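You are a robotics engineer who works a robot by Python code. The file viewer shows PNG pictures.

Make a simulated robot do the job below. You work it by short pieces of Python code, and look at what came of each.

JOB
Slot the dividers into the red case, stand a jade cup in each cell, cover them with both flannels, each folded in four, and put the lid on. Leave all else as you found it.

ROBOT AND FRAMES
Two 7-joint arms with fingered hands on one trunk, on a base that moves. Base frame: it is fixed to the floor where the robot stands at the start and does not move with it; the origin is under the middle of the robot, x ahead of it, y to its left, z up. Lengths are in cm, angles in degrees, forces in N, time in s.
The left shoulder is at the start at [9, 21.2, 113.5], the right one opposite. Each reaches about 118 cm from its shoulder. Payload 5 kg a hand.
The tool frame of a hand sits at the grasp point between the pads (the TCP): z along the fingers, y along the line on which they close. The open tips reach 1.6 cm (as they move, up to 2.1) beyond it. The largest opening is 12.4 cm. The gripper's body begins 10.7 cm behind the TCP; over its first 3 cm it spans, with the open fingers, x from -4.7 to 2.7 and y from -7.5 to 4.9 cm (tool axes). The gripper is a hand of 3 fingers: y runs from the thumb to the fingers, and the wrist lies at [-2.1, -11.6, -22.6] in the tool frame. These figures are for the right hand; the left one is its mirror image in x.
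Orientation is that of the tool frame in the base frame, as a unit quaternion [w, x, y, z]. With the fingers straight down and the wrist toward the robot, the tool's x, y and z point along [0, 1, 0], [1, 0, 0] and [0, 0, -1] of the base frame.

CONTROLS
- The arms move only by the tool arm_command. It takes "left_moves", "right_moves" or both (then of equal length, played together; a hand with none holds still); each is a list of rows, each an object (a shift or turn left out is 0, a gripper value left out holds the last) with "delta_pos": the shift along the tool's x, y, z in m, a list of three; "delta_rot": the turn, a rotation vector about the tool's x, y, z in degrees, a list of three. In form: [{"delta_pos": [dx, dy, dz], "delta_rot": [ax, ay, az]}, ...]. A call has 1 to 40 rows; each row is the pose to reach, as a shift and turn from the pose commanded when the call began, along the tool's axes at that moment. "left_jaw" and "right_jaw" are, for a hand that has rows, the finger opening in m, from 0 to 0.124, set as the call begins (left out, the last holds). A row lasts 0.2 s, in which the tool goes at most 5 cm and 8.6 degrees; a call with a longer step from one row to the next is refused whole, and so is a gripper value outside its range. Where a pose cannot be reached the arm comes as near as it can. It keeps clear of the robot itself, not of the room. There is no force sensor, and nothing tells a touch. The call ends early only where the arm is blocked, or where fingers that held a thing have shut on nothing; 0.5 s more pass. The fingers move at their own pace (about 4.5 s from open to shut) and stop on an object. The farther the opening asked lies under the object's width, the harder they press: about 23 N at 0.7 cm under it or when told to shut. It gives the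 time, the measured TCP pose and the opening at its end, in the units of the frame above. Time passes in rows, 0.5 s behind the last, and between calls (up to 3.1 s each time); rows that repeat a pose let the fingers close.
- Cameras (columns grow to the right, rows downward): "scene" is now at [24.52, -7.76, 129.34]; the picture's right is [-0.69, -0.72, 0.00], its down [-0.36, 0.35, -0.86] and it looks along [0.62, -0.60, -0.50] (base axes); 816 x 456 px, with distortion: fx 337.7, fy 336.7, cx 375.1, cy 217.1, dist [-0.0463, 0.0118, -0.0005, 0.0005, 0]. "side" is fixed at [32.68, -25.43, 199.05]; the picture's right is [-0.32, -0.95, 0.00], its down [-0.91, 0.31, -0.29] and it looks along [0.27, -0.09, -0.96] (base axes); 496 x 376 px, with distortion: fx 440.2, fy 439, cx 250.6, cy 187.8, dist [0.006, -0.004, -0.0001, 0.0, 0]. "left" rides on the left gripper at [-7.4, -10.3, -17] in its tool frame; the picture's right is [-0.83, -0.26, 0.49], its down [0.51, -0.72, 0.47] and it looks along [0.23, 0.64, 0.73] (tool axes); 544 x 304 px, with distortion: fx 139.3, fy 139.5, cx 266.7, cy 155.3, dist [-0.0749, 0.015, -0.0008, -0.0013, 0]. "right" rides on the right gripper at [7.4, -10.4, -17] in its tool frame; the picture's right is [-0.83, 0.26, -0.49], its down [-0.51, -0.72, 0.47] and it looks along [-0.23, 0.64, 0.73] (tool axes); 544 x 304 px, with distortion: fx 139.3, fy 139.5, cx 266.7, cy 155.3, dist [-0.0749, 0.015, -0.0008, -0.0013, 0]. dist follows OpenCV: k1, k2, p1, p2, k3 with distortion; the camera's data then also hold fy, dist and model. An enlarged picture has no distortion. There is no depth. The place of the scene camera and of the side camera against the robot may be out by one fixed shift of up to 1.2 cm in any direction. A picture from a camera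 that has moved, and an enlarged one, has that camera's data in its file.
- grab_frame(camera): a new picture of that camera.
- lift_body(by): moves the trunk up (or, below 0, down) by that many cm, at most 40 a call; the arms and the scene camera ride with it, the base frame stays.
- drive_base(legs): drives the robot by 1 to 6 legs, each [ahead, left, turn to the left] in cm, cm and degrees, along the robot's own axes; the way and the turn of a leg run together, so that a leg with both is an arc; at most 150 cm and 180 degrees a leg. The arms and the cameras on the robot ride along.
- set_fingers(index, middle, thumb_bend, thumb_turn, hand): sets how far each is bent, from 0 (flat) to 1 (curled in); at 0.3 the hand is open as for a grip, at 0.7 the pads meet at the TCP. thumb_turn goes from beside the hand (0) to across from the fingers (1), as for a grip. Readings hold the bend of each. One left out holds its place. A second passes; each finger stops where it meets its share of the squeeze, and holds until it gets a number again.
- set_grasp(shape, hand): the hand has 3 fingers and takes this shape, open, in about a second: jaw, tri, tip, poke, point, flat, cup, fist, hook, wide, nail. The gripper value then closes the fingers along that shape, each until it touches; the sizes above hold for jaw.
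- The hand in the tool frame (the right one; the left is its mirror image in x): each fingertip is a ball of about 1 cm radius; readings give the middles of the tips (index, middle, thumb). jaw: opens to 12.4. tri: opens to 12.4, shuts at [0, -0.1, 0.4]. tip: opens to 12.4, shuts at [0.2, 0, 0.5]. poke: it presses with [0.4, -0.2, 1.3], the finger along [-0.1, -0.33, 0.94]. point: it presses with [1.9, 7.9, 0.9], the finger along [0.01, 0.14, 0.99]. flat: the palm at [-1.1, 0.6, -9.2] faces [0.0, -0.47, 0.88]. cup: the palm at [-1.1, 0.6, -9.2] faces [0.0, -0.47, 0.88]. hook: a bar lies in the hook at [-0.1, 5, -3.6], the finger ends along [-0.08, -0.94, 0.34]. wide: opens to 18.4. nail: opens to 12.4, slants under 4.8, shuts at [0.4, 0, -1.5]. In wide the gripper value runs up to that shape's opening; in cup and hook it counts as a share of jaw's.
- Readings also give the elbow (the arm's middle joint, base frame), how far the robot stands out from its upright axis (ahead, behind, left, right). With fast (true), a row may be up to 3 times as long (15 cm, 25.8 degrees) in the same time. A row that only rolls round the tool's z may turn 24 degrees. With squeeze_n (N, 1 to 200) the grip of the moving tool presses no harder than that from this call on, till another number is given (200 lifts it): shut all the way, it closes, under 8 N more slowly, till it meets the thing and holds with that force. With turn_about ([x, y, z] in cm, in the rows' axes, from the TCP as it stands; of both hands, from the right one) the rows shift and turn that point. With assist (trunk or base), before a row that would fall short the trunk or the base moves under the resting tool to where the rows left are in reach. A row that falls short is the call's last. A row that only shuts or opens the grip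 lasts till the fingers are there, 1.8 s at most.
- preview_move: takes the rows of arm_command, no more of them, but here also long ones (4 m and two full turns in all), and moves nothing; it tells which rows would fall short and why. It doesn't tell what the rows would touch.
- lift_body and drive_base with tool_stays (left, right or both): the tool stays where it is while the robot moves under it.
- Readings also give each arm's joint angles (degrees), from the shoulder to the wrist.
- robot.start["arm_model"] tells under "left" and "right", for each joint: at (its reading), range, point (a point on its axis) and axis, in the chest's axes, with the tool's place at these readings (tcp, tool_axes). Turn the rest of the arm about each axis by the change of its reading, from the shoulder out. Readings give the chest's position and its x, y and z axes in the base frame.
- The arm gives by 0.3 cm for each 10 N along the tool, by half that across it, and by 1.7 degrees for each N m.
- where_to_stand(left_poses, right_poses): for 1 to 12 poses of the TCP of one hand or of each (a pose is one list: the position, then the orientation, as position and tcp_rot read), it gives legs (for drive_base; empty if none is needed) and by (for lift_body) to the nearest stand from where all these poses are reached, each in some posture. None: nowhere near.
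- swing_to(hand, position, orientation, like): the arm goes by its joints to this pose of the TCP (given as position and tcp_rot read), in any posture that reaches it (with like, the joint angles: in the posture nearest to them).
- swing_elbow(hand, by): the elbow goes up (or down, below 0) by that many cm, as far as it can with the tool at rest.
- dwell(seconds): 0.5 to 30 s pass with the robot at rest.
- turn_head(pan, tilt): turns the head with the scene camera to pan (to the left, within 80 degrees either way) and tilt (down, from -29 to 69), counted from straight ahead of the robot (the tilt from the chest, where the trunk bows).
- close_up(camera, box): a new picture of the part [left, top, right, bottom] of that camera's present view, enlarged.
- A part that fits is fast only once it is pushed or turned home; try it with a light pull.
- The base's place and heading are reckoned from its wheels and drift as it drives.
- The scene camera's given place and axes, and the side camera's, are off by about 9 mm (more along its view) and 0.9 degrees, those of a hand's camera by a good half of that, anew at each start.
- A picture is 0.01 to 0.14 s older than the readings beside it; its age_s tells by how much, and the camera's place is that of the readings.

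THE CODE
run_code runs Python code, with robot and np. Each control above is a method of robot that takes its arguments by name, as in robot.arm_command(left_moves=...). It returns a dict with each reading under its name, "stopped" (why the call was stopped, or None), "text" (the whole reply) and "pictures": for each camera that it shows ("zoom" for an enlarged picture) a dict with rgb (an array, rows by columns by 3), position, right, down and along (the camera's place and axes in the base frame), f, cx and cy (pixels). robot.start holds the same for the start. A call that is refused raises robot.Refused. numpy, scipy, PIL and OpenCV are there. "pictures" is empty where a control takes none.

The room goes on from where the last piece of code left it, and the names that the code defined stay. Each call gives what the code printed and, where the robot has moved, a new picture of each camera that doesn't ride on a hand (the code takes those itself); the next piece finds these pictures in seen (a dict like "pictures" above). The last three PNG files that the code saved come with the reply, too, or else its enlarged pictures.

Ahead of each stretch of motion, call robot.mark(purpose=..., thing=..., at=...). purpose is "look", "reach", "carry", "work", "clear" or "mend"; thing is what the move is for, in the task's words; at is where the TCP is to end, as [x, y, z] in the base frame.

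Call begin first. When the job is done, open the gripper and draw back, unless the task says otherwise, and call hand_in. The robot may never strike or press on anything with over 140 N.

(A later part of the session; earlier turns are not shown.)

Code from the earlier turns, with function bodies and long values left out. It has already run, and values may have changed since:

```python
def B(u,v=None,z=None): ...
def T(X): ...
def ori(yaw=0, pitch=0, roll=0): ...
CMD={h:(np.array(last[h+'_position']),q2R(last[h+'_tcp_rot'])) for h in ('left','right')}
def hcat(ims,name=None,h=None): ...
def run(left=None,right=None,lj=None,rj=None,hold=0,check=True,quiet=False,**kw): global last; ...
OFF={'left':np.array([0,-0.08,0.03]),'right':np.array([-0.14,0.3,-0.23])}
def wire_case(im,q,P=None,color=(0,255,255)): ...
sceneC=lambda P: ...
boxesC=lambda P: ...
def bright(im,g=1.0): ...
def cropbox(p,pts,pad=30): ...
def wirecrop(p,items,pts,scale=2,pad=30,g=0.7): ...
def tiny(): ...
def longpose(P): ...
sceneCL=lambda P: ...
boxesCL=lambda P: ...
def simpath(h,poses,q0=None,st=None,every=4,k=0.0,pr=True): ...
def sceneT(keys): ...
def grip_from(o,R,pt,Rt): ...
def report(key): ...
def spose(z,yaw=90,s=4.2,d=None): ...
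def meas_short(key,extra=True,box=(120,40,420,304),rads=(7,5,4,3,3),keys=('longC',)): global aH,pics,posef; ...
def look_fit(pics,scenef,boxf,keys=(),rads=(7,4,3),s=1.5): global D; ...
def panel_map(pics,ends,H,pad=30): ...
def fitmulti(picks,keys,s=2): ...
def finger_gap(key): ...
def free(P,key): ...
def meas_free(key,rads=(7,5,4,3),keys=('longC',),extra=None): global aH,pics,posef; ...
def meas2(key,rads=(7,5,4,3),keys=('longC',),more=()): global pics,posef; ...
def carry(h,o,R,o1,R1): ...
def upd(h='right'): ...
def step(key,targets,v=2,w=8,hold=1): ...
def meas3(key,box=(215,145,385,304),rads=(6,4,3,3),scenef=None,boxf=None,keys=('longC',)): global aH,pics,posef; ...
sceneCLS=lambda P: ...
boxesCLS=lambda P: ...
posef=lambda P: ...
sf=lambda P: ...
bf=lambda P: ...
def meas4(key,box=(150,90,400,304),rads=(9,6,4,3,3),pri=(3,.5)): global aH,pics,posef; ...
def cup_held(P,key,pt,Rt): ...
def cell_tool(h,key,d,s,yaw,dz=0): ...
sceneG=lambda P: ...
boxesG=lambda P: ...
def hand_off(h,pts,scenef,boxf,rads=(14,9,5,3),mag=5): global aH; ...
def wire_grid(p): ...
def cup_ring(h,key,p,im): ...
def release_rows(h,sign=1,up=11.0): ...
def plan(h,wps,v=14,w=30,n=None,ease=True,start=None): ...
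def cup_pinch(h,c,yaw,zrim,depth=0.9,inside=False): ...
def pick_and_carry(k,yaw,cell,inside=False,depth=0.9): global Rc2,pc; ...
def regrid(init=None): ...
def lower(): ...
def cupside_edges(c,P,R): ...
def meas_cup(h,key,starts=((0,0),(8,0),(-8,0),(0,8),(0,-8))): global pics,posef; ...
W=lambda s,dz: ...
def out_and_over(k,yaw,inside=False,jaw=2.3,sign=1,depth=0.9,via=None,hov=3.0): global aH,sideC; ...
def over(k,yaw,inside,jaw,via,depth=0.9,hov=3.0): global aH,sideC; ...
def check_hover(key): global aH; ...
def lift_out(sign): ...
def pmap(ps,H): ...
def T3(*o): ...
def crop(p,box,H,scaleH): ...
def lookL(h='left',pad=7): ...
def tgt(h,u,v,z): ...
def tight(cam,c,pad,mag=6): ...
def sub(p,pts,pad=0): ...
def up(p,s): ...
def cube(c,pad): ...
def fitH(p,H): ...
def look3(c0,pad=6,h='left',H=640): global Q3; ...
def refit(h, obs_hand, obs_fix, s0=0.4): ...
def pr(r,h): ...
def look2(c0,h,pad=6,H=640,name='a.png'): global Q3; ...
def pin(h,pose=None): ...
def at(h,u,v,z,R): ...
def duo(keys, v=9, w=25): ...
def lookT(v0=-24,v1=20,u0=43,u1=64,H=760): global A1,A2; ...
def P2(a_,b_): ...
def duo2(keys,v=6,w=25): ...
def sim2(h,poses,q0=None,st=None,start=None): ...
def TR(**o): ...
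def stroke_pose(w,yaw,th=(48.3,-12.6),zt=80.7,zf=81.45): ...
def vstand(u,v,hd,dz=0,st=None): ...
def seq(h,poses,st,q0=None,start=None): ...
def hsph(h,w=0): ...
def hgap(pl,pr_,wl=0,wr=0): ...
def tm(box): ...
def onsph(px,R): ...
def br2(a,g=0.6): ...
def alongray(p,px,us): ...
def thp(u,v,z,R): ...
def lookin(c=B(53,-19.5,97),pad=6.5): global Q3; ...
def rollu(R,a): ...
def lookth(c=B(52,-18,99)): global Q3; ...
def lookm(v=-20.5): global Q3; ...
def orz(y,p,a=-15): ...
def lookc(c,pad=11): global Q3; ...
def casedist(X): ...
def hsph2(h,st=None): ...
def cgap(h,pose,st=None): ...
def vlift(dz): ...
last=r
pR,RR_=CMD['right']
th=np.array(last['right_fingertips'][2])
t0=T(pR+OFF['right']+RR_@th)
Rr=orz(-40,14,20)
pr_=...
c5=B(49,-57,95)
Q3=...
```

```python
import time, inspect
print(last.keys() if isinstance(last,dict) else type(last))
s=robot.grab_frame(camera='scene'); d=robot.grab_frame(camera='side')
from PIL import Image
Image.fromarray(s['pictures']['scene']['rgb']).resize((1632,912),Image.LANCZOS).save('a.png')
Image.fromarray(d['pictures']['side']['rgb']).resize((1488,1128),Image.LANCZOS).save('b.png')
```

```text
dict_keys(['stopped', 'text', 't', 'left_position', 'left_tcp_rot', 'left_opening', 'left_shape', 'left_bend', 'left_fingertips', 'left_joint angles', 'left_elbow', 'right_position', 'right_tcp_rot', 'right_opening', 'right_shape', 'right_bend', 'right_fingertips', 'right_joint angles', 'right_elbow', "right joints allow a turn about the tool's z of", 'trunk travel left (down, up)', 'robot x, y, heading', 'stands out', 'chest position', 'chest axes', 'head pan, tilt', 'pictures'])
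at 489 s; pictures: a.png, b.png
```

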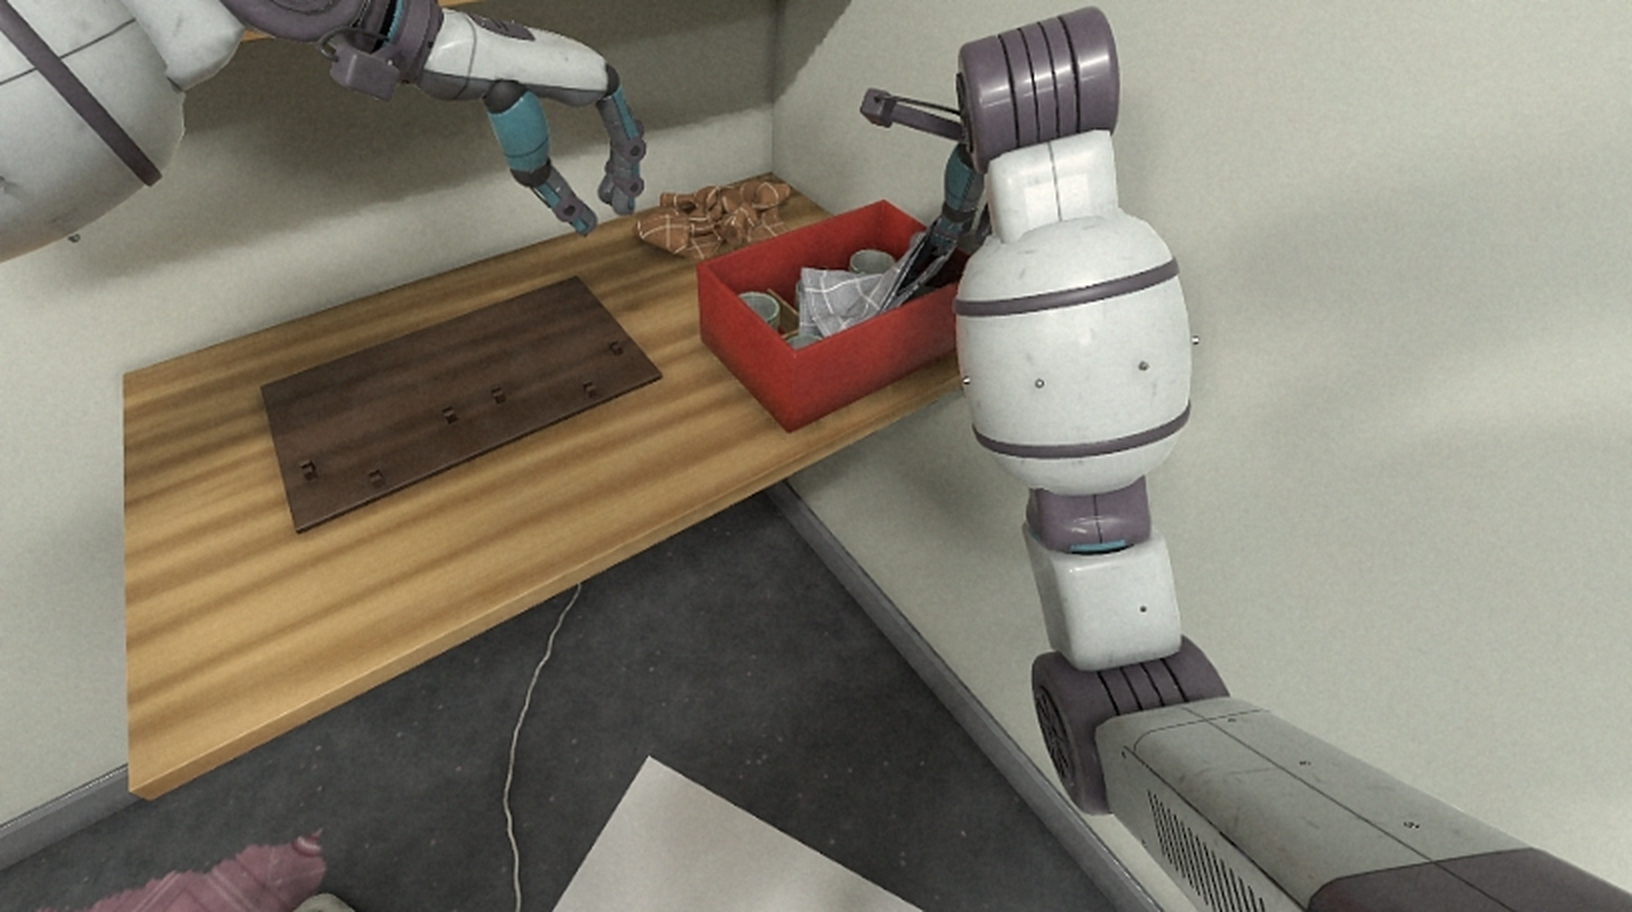

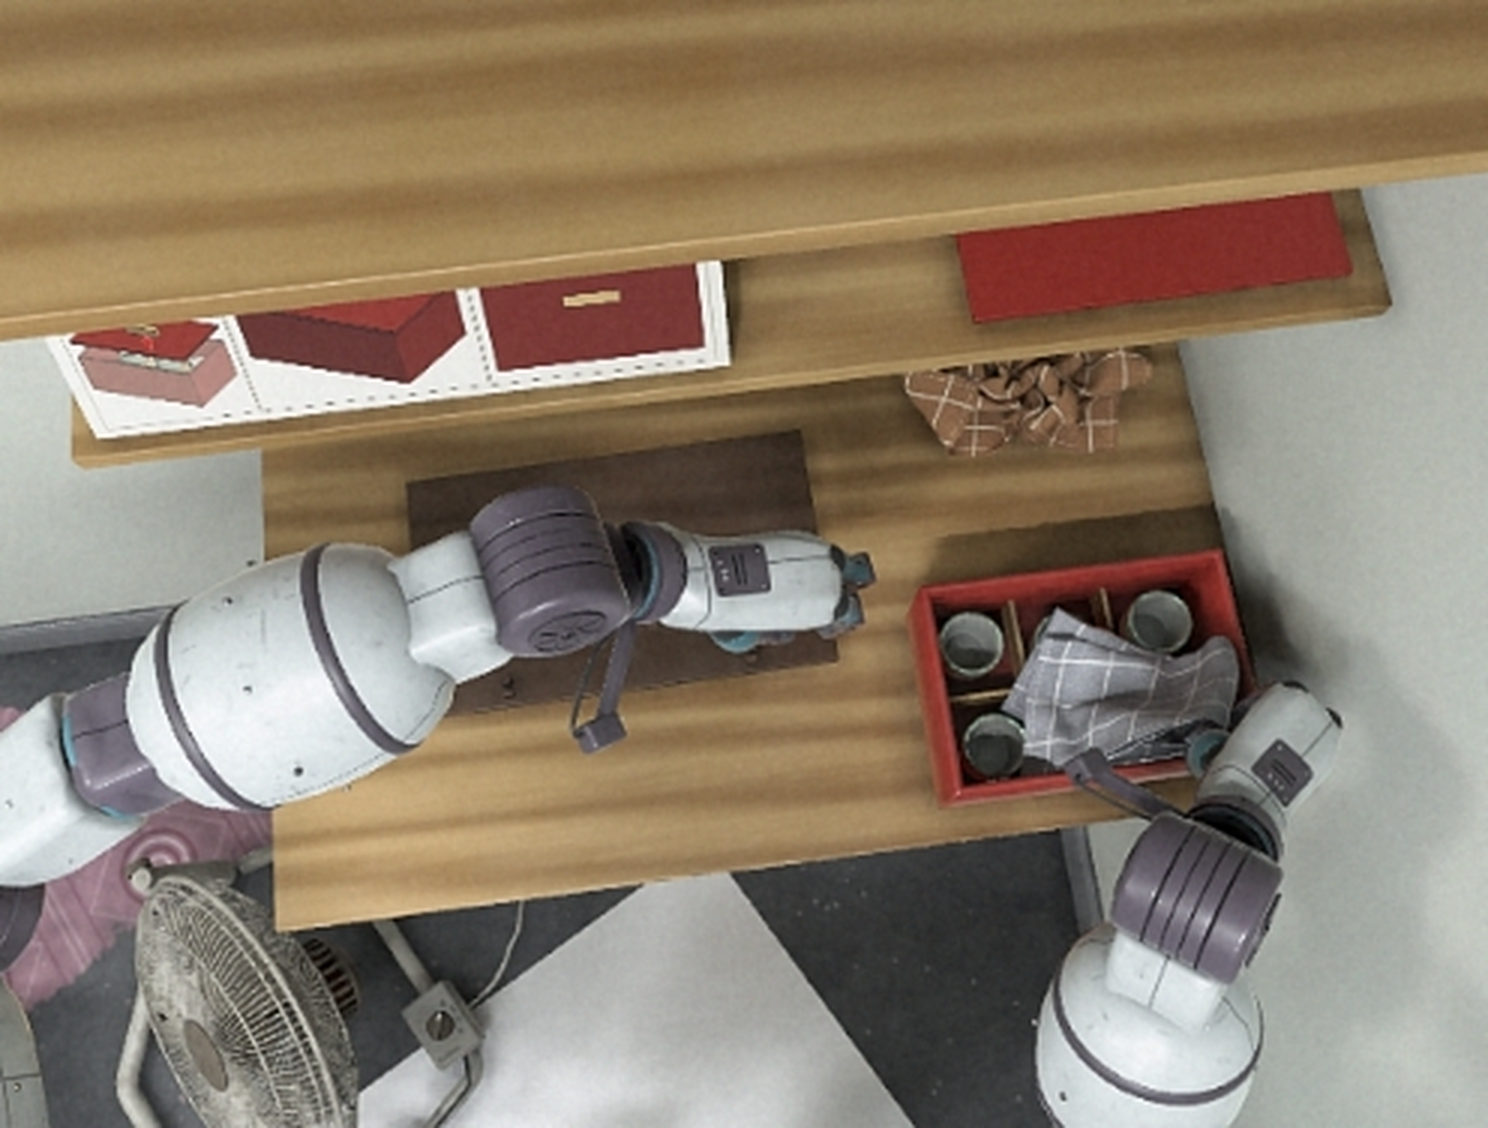

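```python
lookc(B(52,-54,91),pad=13)
print(last['text'])
```

```text
[(800, 755, 3), (800, 880, 3), (900, 958, 3)]
t: 488.9
left_position: [53.82, -36.99, 102.87]
left_tcp_rot: [0.103, 0.993, -0.058, -0.002]
left_opening: 2.0
left_shape: fingers
left_bend: [0.63, 0.63, 0.69, 1.0]
left_fingertips: [[-0.75, 1.99, 0.52], [1.64, 2.05, 0.46], [-0.17, -1.4, 0.36]]
left_joint angles: [115.1, 35.0, -77.5, 95.9, 93.7, -51.3, -10.4]
left_elbow: [52.89, 22.11, 115.49]
right_position: [34.68, -67.38, 96.49]
right_tcp_rot: [0.107, 0.98, 0.156, 0.056]
right_opening: 1.29
right_shape: fingers
right_bend: [0.66, 0.68, 0.72, 0.92]
right_fingertips: [[0.72, 1.59, 0.48], [-1.48, 1.25, 0.47], [2.15, -0.89, 0.26]]
right_joint angles: [60.3, 17.3, 3.6, 116.6, -12.0, -103.5, 30.9]
right_elbow: [0.59, -42.09, 80.9]
right joints allow a turn about the tool's z of: [190.0, -250.0]
trunk travel left (down, up): [-38.3, 18.0]
robot x, y, heading: [-12.27, 5.2, -28.5]
stands out: [83.0, 28.0, 54.0, 47.0]
chest position: [-6.51, 2.24, 119.85]
chest axes: [[0.7558, -0.4088, -0.5116], [0.4757, 0.8796, 0.0], [0.45, -0.2433, 0.8592]]
head pan, tilt: [-16.9, 49.0]
at 489 s; pictures: a.png, b.png, c.png
```

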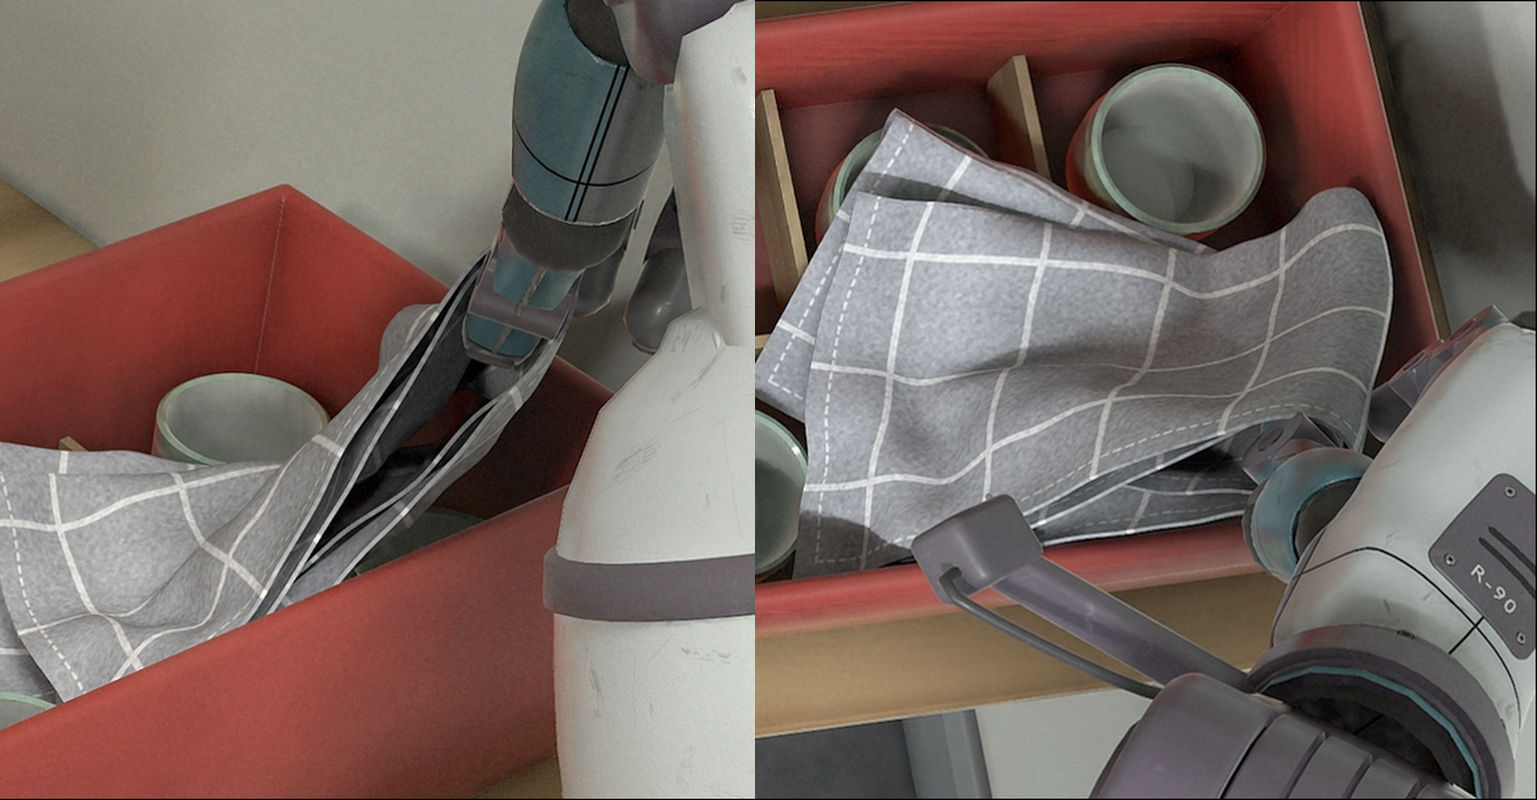

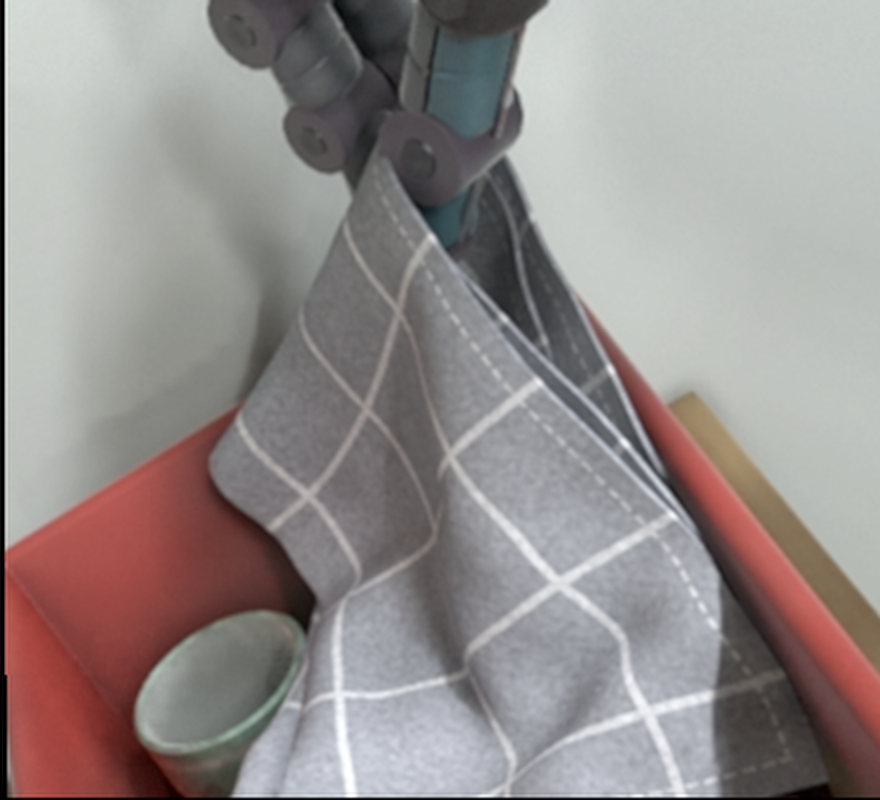

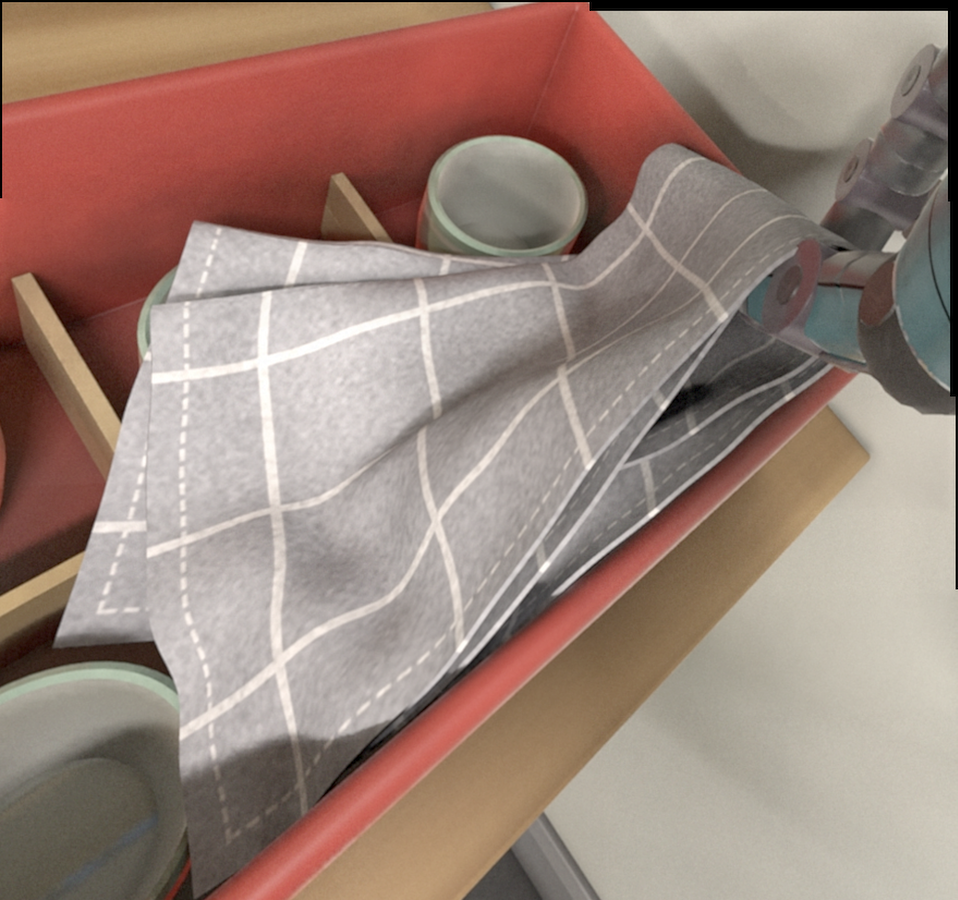

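```python
for h in ('left','right'):
    print(h,[j['range'] for j in robot.start['arm_model'][h]['joints']] if 'joints' in robot.start['arm_model'][h] else robot.start['arm_model'][h])
print(T(CMD['right'][0]),T(CMD['left'][0]))
wp=[(tgt('right',50.5,-55,102),orz(-35,18,15)),(tgt('right',51,-49,111),ori(-30,30)),(tgt('right',50,-36,116),ori(-10,50)),(tgt('right',50,-16,116),ori(10,60))]
pl=plan('right',wp,v=12)
o=simpath('right',pl,every=2)
```

```text
left {'at': [149.81, 22.55, -61.93, 102.61, 84.55, -115.4, 76.58], 'range': [[-66.0, 170.0], [-23.0, 147.0], [-147.0, 147.0], [2.0, 144.0], [-164.0, 164.0], [-115.0, 115.0], [-172.0, 172.0]], 'point': [[2.0, 12.79, 0.0], [2.0, 21.17, 0.0], [8.66, 26.68, 11.46], [23.37, 36.59, 40.09], [20.11, 24.88, 48.14], [10.14, -1.52, 58.41], [15.33, -1.5, 56.6]], 'axis': [[0.0, -1.0, 0.0], [-0.8644, 0.0, 0.5029], [-0.4644, -0.3835, -0.7983], [0.8535, -0.4345, -0.2877], [0.3322, 0.879, -0.3421], [-0.3186, -0.2368, -0.9178], [-0.9444, -0.0031, 0.3287]], 'slides': [False, False, False, False, False, False, False], 'tcp': [32.32, -3.59, 46.12], 'tool_axes': [[-0.0045, 1.0, -0.0035], [0.8309, 0.0057, 0.5564], [0.5565, -0.0004, -0.8309]]}
right {'at': [93.45, 135.14, -7.57, 124.95, 135.06, -82.31, 18.9], 'range': [[-66.0, 170.0], [-23.0, 147.0], [-147.0, 147.0], [2.0, 144.0], [-164.0, 164.0], [-115.0, 115.0], [-172.0, 172.0]], 'point': [[2.0, -12.8, 0.0], [2.0, -21.17, 0.0], [-8.16, -31.3, -0.61], [-31.73, -55.26, 1.53], [-27.64, -52.89, 15.32], [-14.65, -43.06, 40.55], [-9.45, -43.08, 38.76]], 'axis': [[0.0, -1.0, 0.0], [0.0602, 0.0, -0.9982], [-0.7075, -0.7054, -0.0427], [-0.7059, 0.7026, 0.0893], [0.4324, 0.3276, 0.8401], [0.1034, -0.9435, 0.3147], [0.9455, -0.0049, -0.3254]], 'slides': [False, False, False, False, False, False, False],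 'tcp': [7.56, -41.08, 28.31], 'tool_axes': [[0.0021, 1.0, -0.0089], [0.829, 0.0032, 0.5593], [0.5593, -0.0086, -0.8289]]}
[ 47.89 -58.69  96.54] [ 60.33 -24.95 102.96]
   1 [ 49. -58.  98.] [  62   17    3  117  -11 -103   30] m 12 e 0.0 elb [ 10. -41.  81.] wr [ 37. -46. 117.]
   3 [ 51. -56. 101.] [  65   17    1  118   -8 -103   27] m 12 e 0.0 elb [ 12. -42.  83.] wr [ 37. -45. 119.]
   5 [ 51. -54. 106.] [  66   18    0  121   -4 -101   23] m 14 e 0.0 elb [ 13. -42.  84.] wr [ 35. -43. 122.]
   7 [ 51. -51. 110.] [ 68  19   0 124   1 -99  18] m 16 e 0.0 elb [ 13. -43.  85.] wr [ 33. -41. 124.]
   9 [ 51. -48. 112.] [ 67  19  -1 128   6 -95  15] m 16 e 0.0 elb [ 13. -43.  85.] wr [ 31. -40. 125.]
   11 [ 51. -44. 115.] [ 65  18  -1 133   9 -90  14] m 11 e 0.0 elb [ 12. -42.  83.] wr [ 28. -38. 125.]
   13 [ 51. -39. 116.] [ 63  16  -2 137  12 -84  13] m 7 e 0.0 elb [ 11. -41.  82.] wr [ 26. -35. 123.]
   15 [ 50. -34. 116.] [ 60  15  -4 139  13 -78  12] m 5 e 0.0 elb [ 10. -39.  80.] wr [ 26. -33. 121.]
   17 [ 50. -30. 116.] [ 59  13  -6 140  14 -75  12] m 4 e 0.0 elb [ 10. -37.  79.] wr [ 25. -31. 120.]
   19 [ 50. -25. 116.] [ 58  11 -10 141  14 -71  11] m 3 e 0.0 elb [ 10. -35.  79.] wr [ 25. -28. 119.]
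   21 [ 50. -21. 116.] [ 57   9 -13 142  13 -68  11] m 2 e 0.0 elb [ 10. -33.  78.] wr [ 26. -25. 118.]
   23 [ 50. -17. 116.] [ 56   8 -16 142  13 -65  10] m 2 e 0.0 elb [ 10. -32.  77.] wr [ 26. -23. 118.]
   24 [ 50. -16. 116.] [ 56   8 -17 142  13 -64  10] m 2 e 0.0 elb [ 10. -32.  77.] wr [ 26. -23. 118.]
at 489 s; pictures: none, as the robot has not moved
```

```python
print(T(np.array(s['pictures']['scene']['position'])))
for end in [(tgt('right',53,-24,116),orz(-30,30,20)),(tgt('right',54,-24,116),orz(-20,35,30)),(tgt('right',54,-20,116),orz(-25,35,20))]:
    wp=[(tgt('right',50.5,-55.5,102),orz(-38,18,20)),(tgt('right',52,-49,112),orz(-35,25,20)),(tgt('right',53,-38,116),end[1]),end]
    pl=plan('right',wp,v=12)
    o=simpath('right',pl,every=6); print()
for R in [orz(-50,80,90),orz(-50,80,-90),orz(-60,70,90),orz(-60,70,-90)]:
    print('y',T(R[:,1]).round(2),'z',T(R[:,2]).round(2))
    sim2('left',[(tgt('left',54,-12,102),orz(-70,45,0)),(tgt('left',46,-8,100),R)])
```

```text
[  9.43  -6.81 131.6 ]
   5 [ 52. -54. 106.] [  69   15   -2  118  -14 -106   31] m 9 e 0.0 elb [ 15. -41.  85.] wr [ 38. -41. 123.]
   11 [ 53. -45. 115.] [  77   11  -10  123  -19 -112   31] m 3 e 0.0 elb [ 21. -39.  89.] wr [ 37. -32. 130.]
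   17 [ 53. -31. 116.] [  78    0  -21  126  -32 -115   31] m 0 e 0.3 elb [ 25. -29.  89.] wr [ 36. -18. 130.]
   21 [ 53. -24. 116.] [  76   -9  -24  125  -42 -115   28] m 0 e 0.0 elb [ 26. -22.  88.] wr [ 36. -12. 130.]

   5 [ 52. -54. 106.] [  69   15   -2  118  -14 -106   31] m 9 e 0.0 elb [ 15. -41.  85.] wr [ 38. -41. 123.]
   11 [ 53. -45. 115.] [  75   11   -9  124  -18 -109   32] m 6 e 0.0 elb [ 21. -38.  88.] wr [ 36. -32. 129.]
   17 [ 54. -31. 116.] [  76    3  -21  128  -27 -111   38] m 4 e 0.0 elb [ 23. -31.  87.] wr [ 35. -20. 128.]
   21 [ 54. -24. 116.] [  77   -1  -28  127  -33 -114   41] m 1 e 0.0 elb [ 25. -28.  88.] wr [ 35. -13. 128.]

   5 [ 52. -54. 106.] [  69   15   -2  118  -14 -107   31] m 8 e 0.0 elb [ 16. -41.  85.] wr [ 38. -41. 123.]
   11 [ 53. -44. 115.] [  75   11  -10  125  -17 -108   30] m 7 e 0.0 elb [ 20. -38.  88.] wr [ 35. -31. 129.]
   17 [ 54. -29. 116.] [  76    4  -24  128  -26 -111   35] m 4 e 0.0 elb [ 23. -32.  88.] wr [ 35. -18. 128.]
   22 [ 54. -20. 116.] [  78   -2  -33  126  -34 -115   38] m 0 e 0.0 elb [ 25. -27.  89.] wr [ 35.  -9. 128.]

y [-0.77 -0.64  0.  ] z [ 0.63 -0.75 -0.17]
left [ 46.  -8. 100.] q [ 114   72 -103  134   15    8  -25] minm 10 e 0.0 0 elb [ 31.  58. 116.] fa [ 36.  45. 112.] wr [ 41.  16. 106.]
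y [0.77 0.64 0.  ] z [ 0.63 -0.75 -0.17]
left [ 46.  -8. 100.] q [ 17 -17 -16 144 -22 -51  80] minm 0 e 2.8 2 elb [-11.   9.  74.] fa [ 1.  5. 81.] wr [ 24.   1. 100.]
y [-0.87 -0.5   0.  ] z [ 0.47 -0.81 -0.34]
left [ 46.  -8. 100.] q [ 149   63 -136  129   15   21  -13] minm 11 e 0.0 0 elb [ 34.  54. 128.] fa [ 40.  42. 122.] wr [ 46.  16. 110.]
y [0.87 0.5  0.  ] z [ 0.47 -0.81 -0.34]
left [ 46.  -8. 100.] q [ 30   6 -18 144 -12 -74  90] minm 0 e 5.3 5 elb [ 4. 24. 71.] fa [14. 17. 80.] wr [ 28.   4. 103.]
at 489 s; pictures: none, as the robot has not moved
```

```python
endR=(tgt('right',54,-28,116),orz(-5,38,35))
wpR=[(tgt('right',50.5,-55.5,102),orz(-36,20,22)),(tgt('right',52,-49,112),orz(-25,28,25)),(tgt('right',53,-39,116),orz(-12,35,30)),endR]
plR=plan('right',wpR,v=12)
o=simpath('right',plR,every=4); print(T(endR[1][:,1]).round(2),T(endR[1][:,2]).round(2))
for yw,pt in [(-65,80),(-75,75),(-80,70)]:
    R=orz(yw,pt,-90)
    print('x',T(R[:,0]).round(2),'y',T(R[:,1]).round(2),'z',T(R[:,2]).round(2))
    wpL=[(tgt('left',58,-15,103),orz(-82,35,-30)),(tgt('left',52,-10,101),R),(tgt('left',51,-24,99),R)]
    plL=plan('left',wpL,v=12); o=simpath('left',plL,every=5)
    print(hgap(plL[-1],endR,3,0))
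```

```text
3 [ 51. -56. 102.] [  65   16    1  118  -13 -103   32] m 12 e 0.0 elb [ 13. -41.  83.] wr [ 37. -43. 119.]
   7 [ 52. -52. 110.] [  71   14   -2  122  -11 -105   30] m 10 e 0.0 elb [ 17. -40.  85.] wr [ 36. -40. 125.]
   11 [ 53. -44. 115.] [  73   11   -5  126  -10 -105   30] m 10 e 0.0 elb [ 20. -38.  87.] wr [ 34. -34. 129.]
   15 [ 54. -35. 116.] [  73    5  -11  130  -12 -105   33] m 10 e 0.0 elb [ 21. -33.  86.] wr [ 33. -27. 128.]
   19 [ 54. -28. 116.] [  72    1  -17  131  -17 -105   37] m 10 e 0.0 elb [ 22. -30.  85.] wr [ 33. -22. 127.]
[ 0.59 -0.63  0.5 ] [ 0.61 -0.05 -0.79]
x [-0.07  0.16 -0.98] y [0.91 0.42 0.  ] z [ 0.42 -0.89 -0.17]
   4 [ 59. -18. 103.] [110  49 -76 110  80 -37  15] m 34 e 0.0 elb [ 43.  43. 113.] wr [ 56.   2. 118.]
   9 [ 58. -14. 103.] [ 92  57 -64 123  42 -32  64] m 21 e 0.0 elb [ 36.  50. 106.] wr [ 49.   8. 113.]
   14 [ 55. -11. 102.] [ 66  54 -43 132  14 -41 101] m 12 e 0.0 elb [30. 51. 96.] wr [ 42.  10. 107.]
   19 [ 53. -10. 101.] [ 48  41 -32 139  -5 -56 122] m 5 e 0.0 elb [22. 45. 84.] wr [ 34.   7. 104.]
   24 [ 52. -15. 100.] [ 46  27 -36 137 -16 -63 126] m 7 e 0.0 elb [20. 36. 78.] wr [ 32.   0. 102.]
   28 [ 51. -24.  99.] [ 50  17 -42 130 -23 -65 125] m 14 e 0.0 elb [21. 27. 76.] wr [ 31.  -8. 101.]
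(np.float64(10.8), (0, 5))
x [-0.07  0.25 -0.97] y [0.97 0.26 0.  ] z [ 0.25 -0.93 -0.26]
   4 [ 59. -18. 103.] [110  49 -76 110  80 -37  15] m 34 e 0.0 elb [ 43.  43. 113.] wr [ 56.   1. 119.]
   9 [ 58. -14. 103.] [ 93  57 -65 123  45 -32  62] m 21 e 0.0 elb [ 37.  50. 107.] wr [ 49.   8. 113.]
   14 [ 55. -11. 102.] [ 70  57 -47 131  22 -39  99] m 13 e 0.0 elb [31. 52. 98.] wr [ 43.  10. 108.]
   19 [ 53. -10. 101.] [ 53  47 -35 138   6 -53 124] m 6 e 0.0 elb [25. 49. 88.] wr [ 36.   9. 105.]
   24 [ 52. -18. 100.] [ 55  33 -41 135  -3 -61 124] m 9 e 0.0 elb [26. 38. 82.] wr [ 35.   0. 103.]
   27 [ 51. -24.  99.] [ 57  26 -45 130  -7 -63 123] m 14 e 0.0 elb [27. 32. 81.] wr [ 34.  -5. 103.]
(np.float64(10.7), (0, 5))
x [-0.06  0.34 -0.94] y [0.98 0.17 0.  ] z [ 0.16 -0.93 -0.34]
   4 [ 59. -18. 103.] [110  49 -76 110  80 -37  15] m 34 e 0.0 elb [ 43.  43. 113.] wr [ 56.   2. 119.]
   9 [ 57. -14. 103.] [ 94  57 -65 123  46 -33  62] m 21 e 0.0 elb [ 37.  50. 107.] wr [ 49.   8. 113.]
   14 [ 54. -11. 102.] [ 73  58 -49 132  26 -40  99] m 12 e 0.0 elb [ 32.  52. 100.] wr [ 43.  11. 109.]
   19 [ 52. -10. 101.] [ 58  51 -39 138  13 -54 125] m 6 e 0.0 elb [27. 50. 92.] wr [ 37.  10. 107.]
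   24 [ 51. -21.  99.] [ 63  35 -47 132   4 -62 123] m 12 e 0.0 elb [31. 38. 86.] wr [ 36.  -2. 105.]
   26 [ 51. -24.  99.] [ 64  31 -49 130   3 -64 122] m 14 e 0.0 elb [31. 35. 85.] wr [ 36.  -4. 105.]
(np.float64(10.1), (0, 5))
at 489 s; pictures: none, as the robot has not moved
```

```python
l=robot.grab_frame(camera='left')['pictures']['left']; r_=robot.grab_frame(camera='right')['pictures']['right']
Image.fromarray(np.vstack([l['rgb'],r_['rgb']])).resize((1360,1520),Image.LANCZOS).save('a.png')
p0=robot.start['pictures']
print(p0.keys())
Image.fromarray(p0['side']['rgb']).resize((1488,1128),Image.LANCZOS).save('b.png')
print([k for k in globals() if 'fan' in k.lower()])
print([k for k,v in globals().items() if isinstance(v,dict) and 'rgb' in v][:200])
```

```text
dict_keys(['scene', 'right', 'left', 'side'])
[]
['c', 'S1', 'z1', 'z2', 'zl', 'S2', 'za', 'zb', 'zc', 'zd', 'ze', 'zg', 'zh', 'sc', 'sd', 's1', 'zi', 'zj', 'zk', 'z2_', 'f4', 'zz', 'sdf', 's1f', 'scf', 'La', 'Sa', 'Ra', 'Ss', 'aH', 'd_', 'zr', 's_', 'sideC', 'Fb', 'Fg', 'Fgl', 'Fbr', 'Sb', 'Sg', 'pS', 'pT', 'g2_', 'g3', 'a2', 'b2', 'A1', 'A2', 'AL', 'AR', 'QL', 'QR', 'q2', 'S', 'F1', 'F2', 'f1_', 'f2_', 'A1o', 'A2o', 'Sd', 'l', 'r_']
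at 489 s; pictures: a.png, b.png
```

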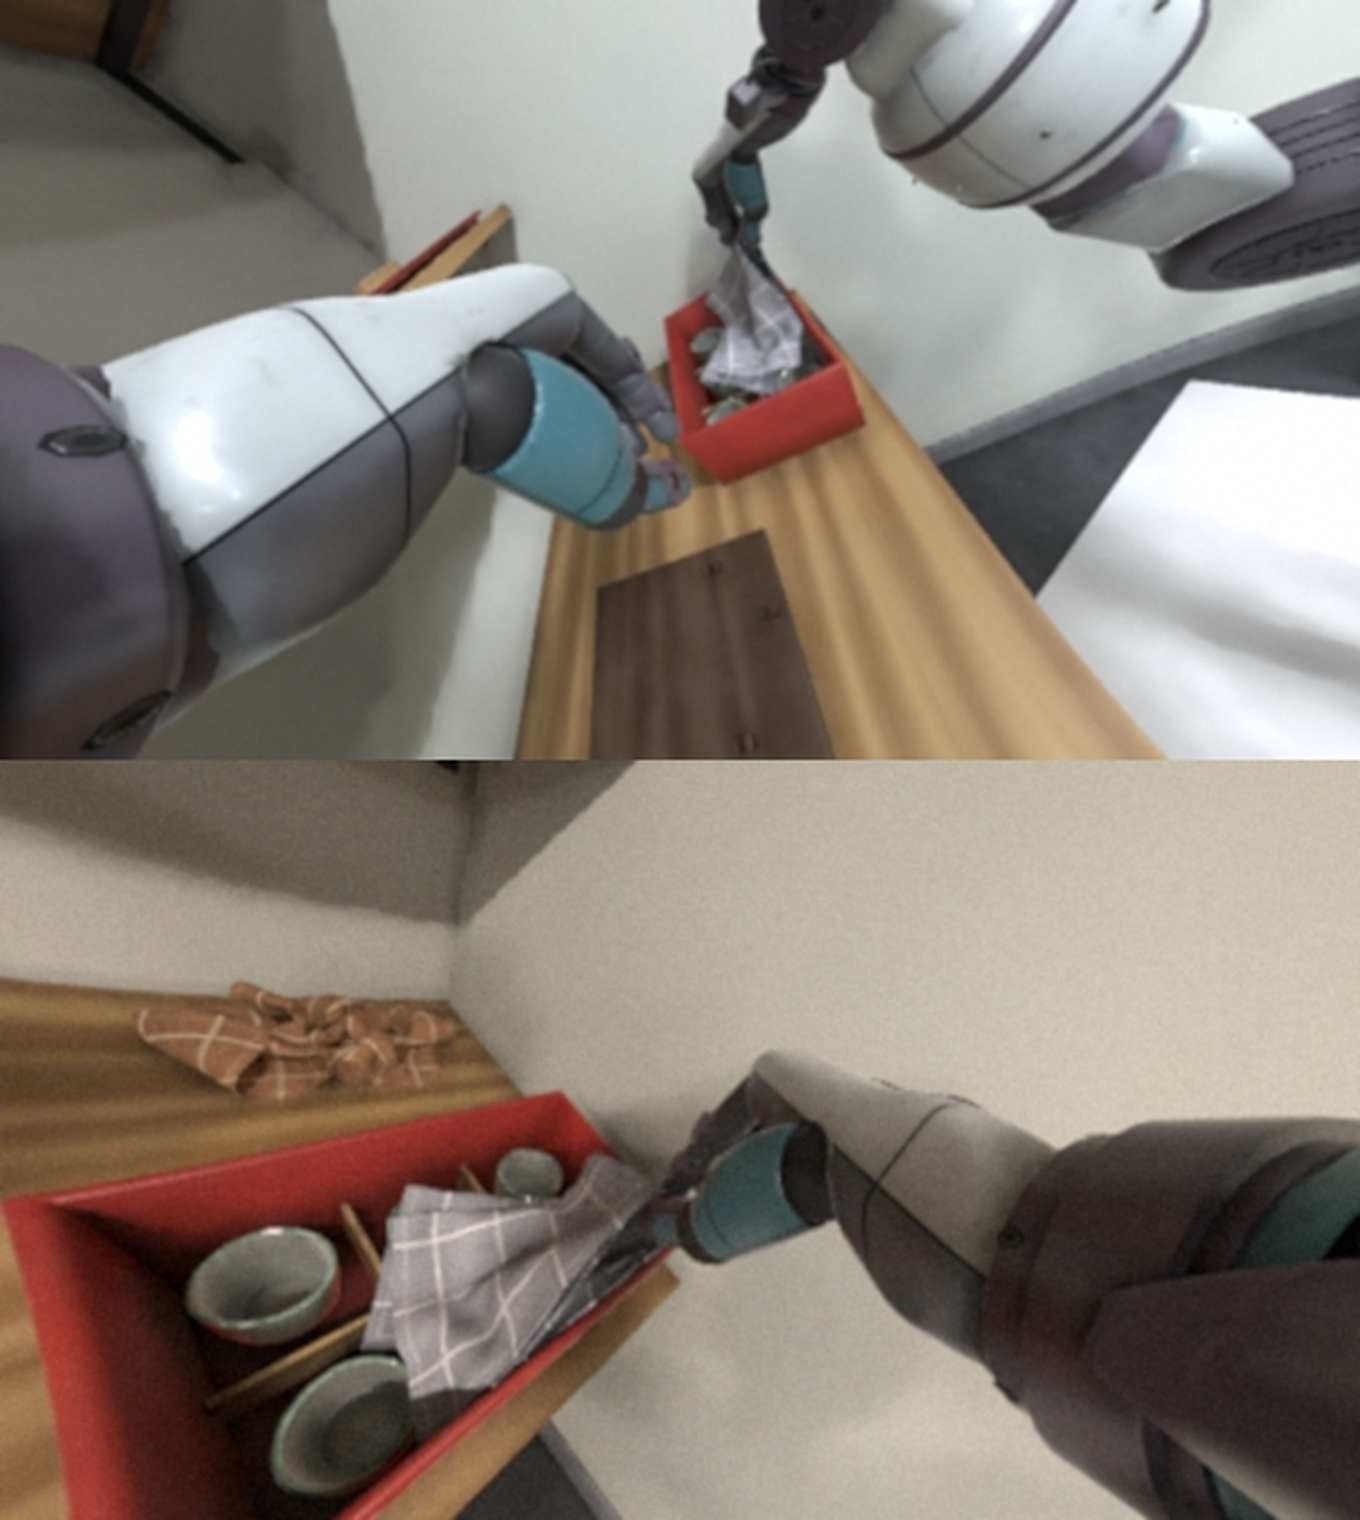

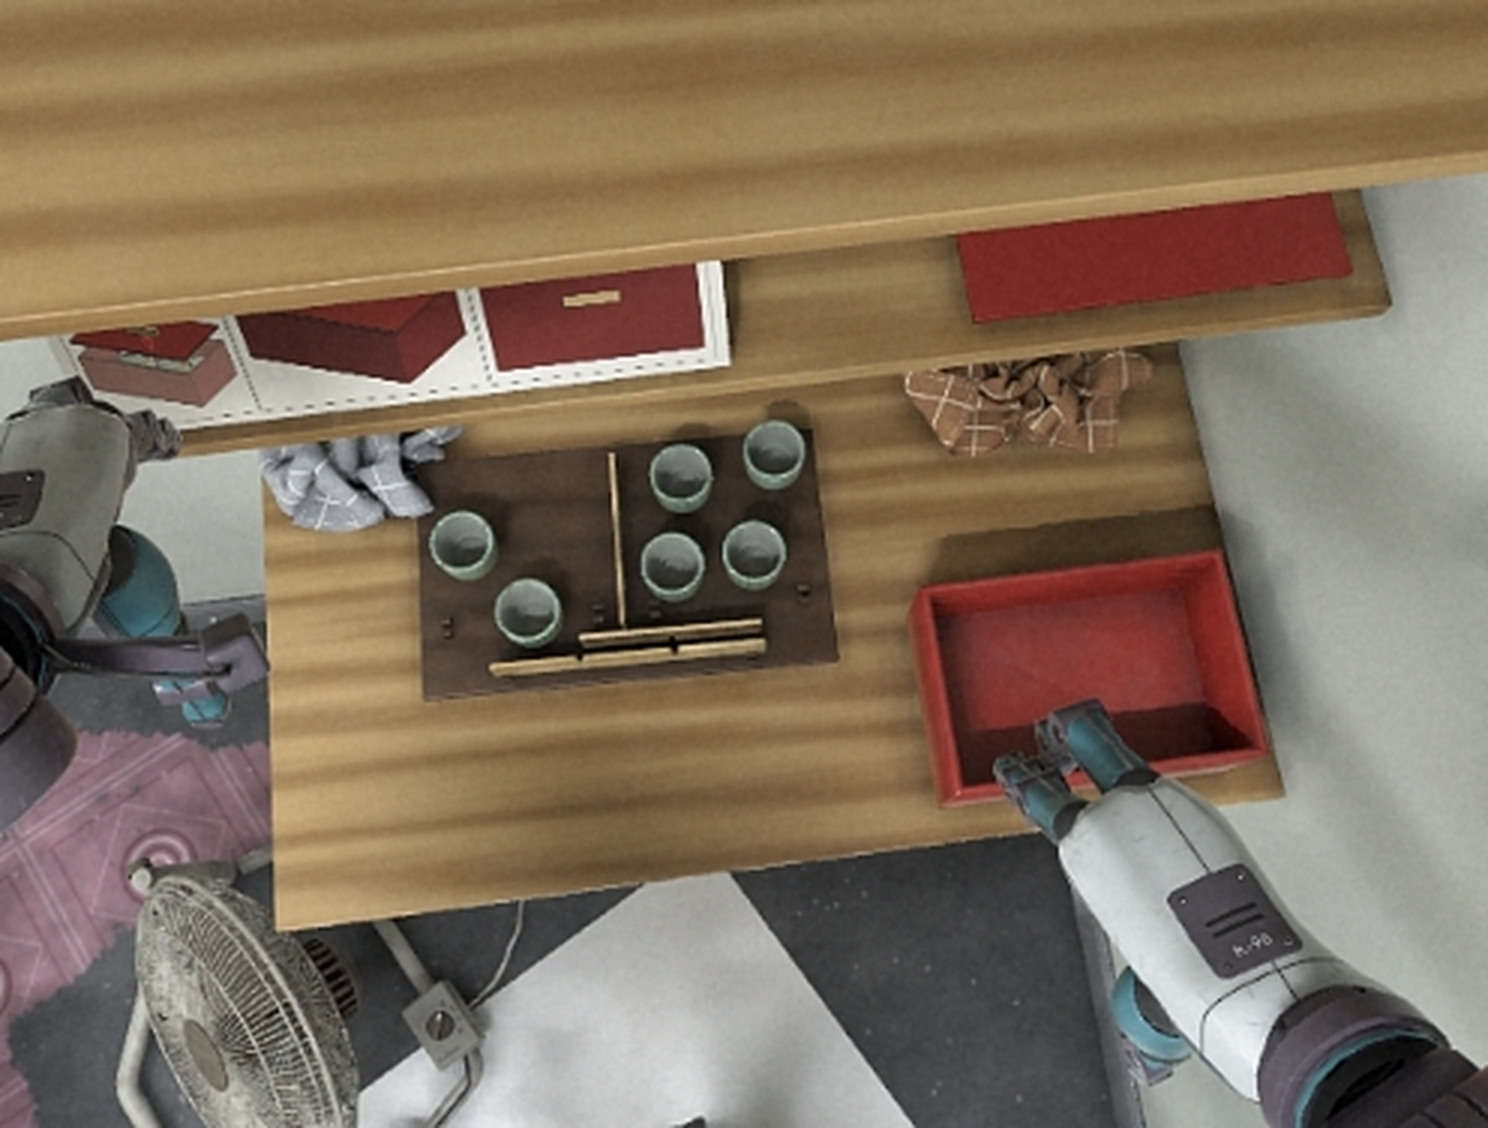

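```python
robot.mark(purpose='mend',thing='grey flannel',at=[float(x) for x in endR[0]])
r=robot.set_fingers(index=.76,middle=.74,thumb_bend=.73,thumb_turn=1.0,hand='right'); last=r; pr(r,'right')
lookc(B(50,-57,94),pad=8)
```

```text
490.1 [ 47.93 -58.71  96.45] 0.44 [0.71, 0.74, 0.69, 1.0] [[0.81, 0.67, 0.2], [-1.55, 0.11, -0.27], [0.25, -1.21, 0.45]]
[(800, 762, 3), (800, 818, 3), (900, 985, 3)]
at 491 s; pictures: scene, side, a.png, b.png, c.png
```

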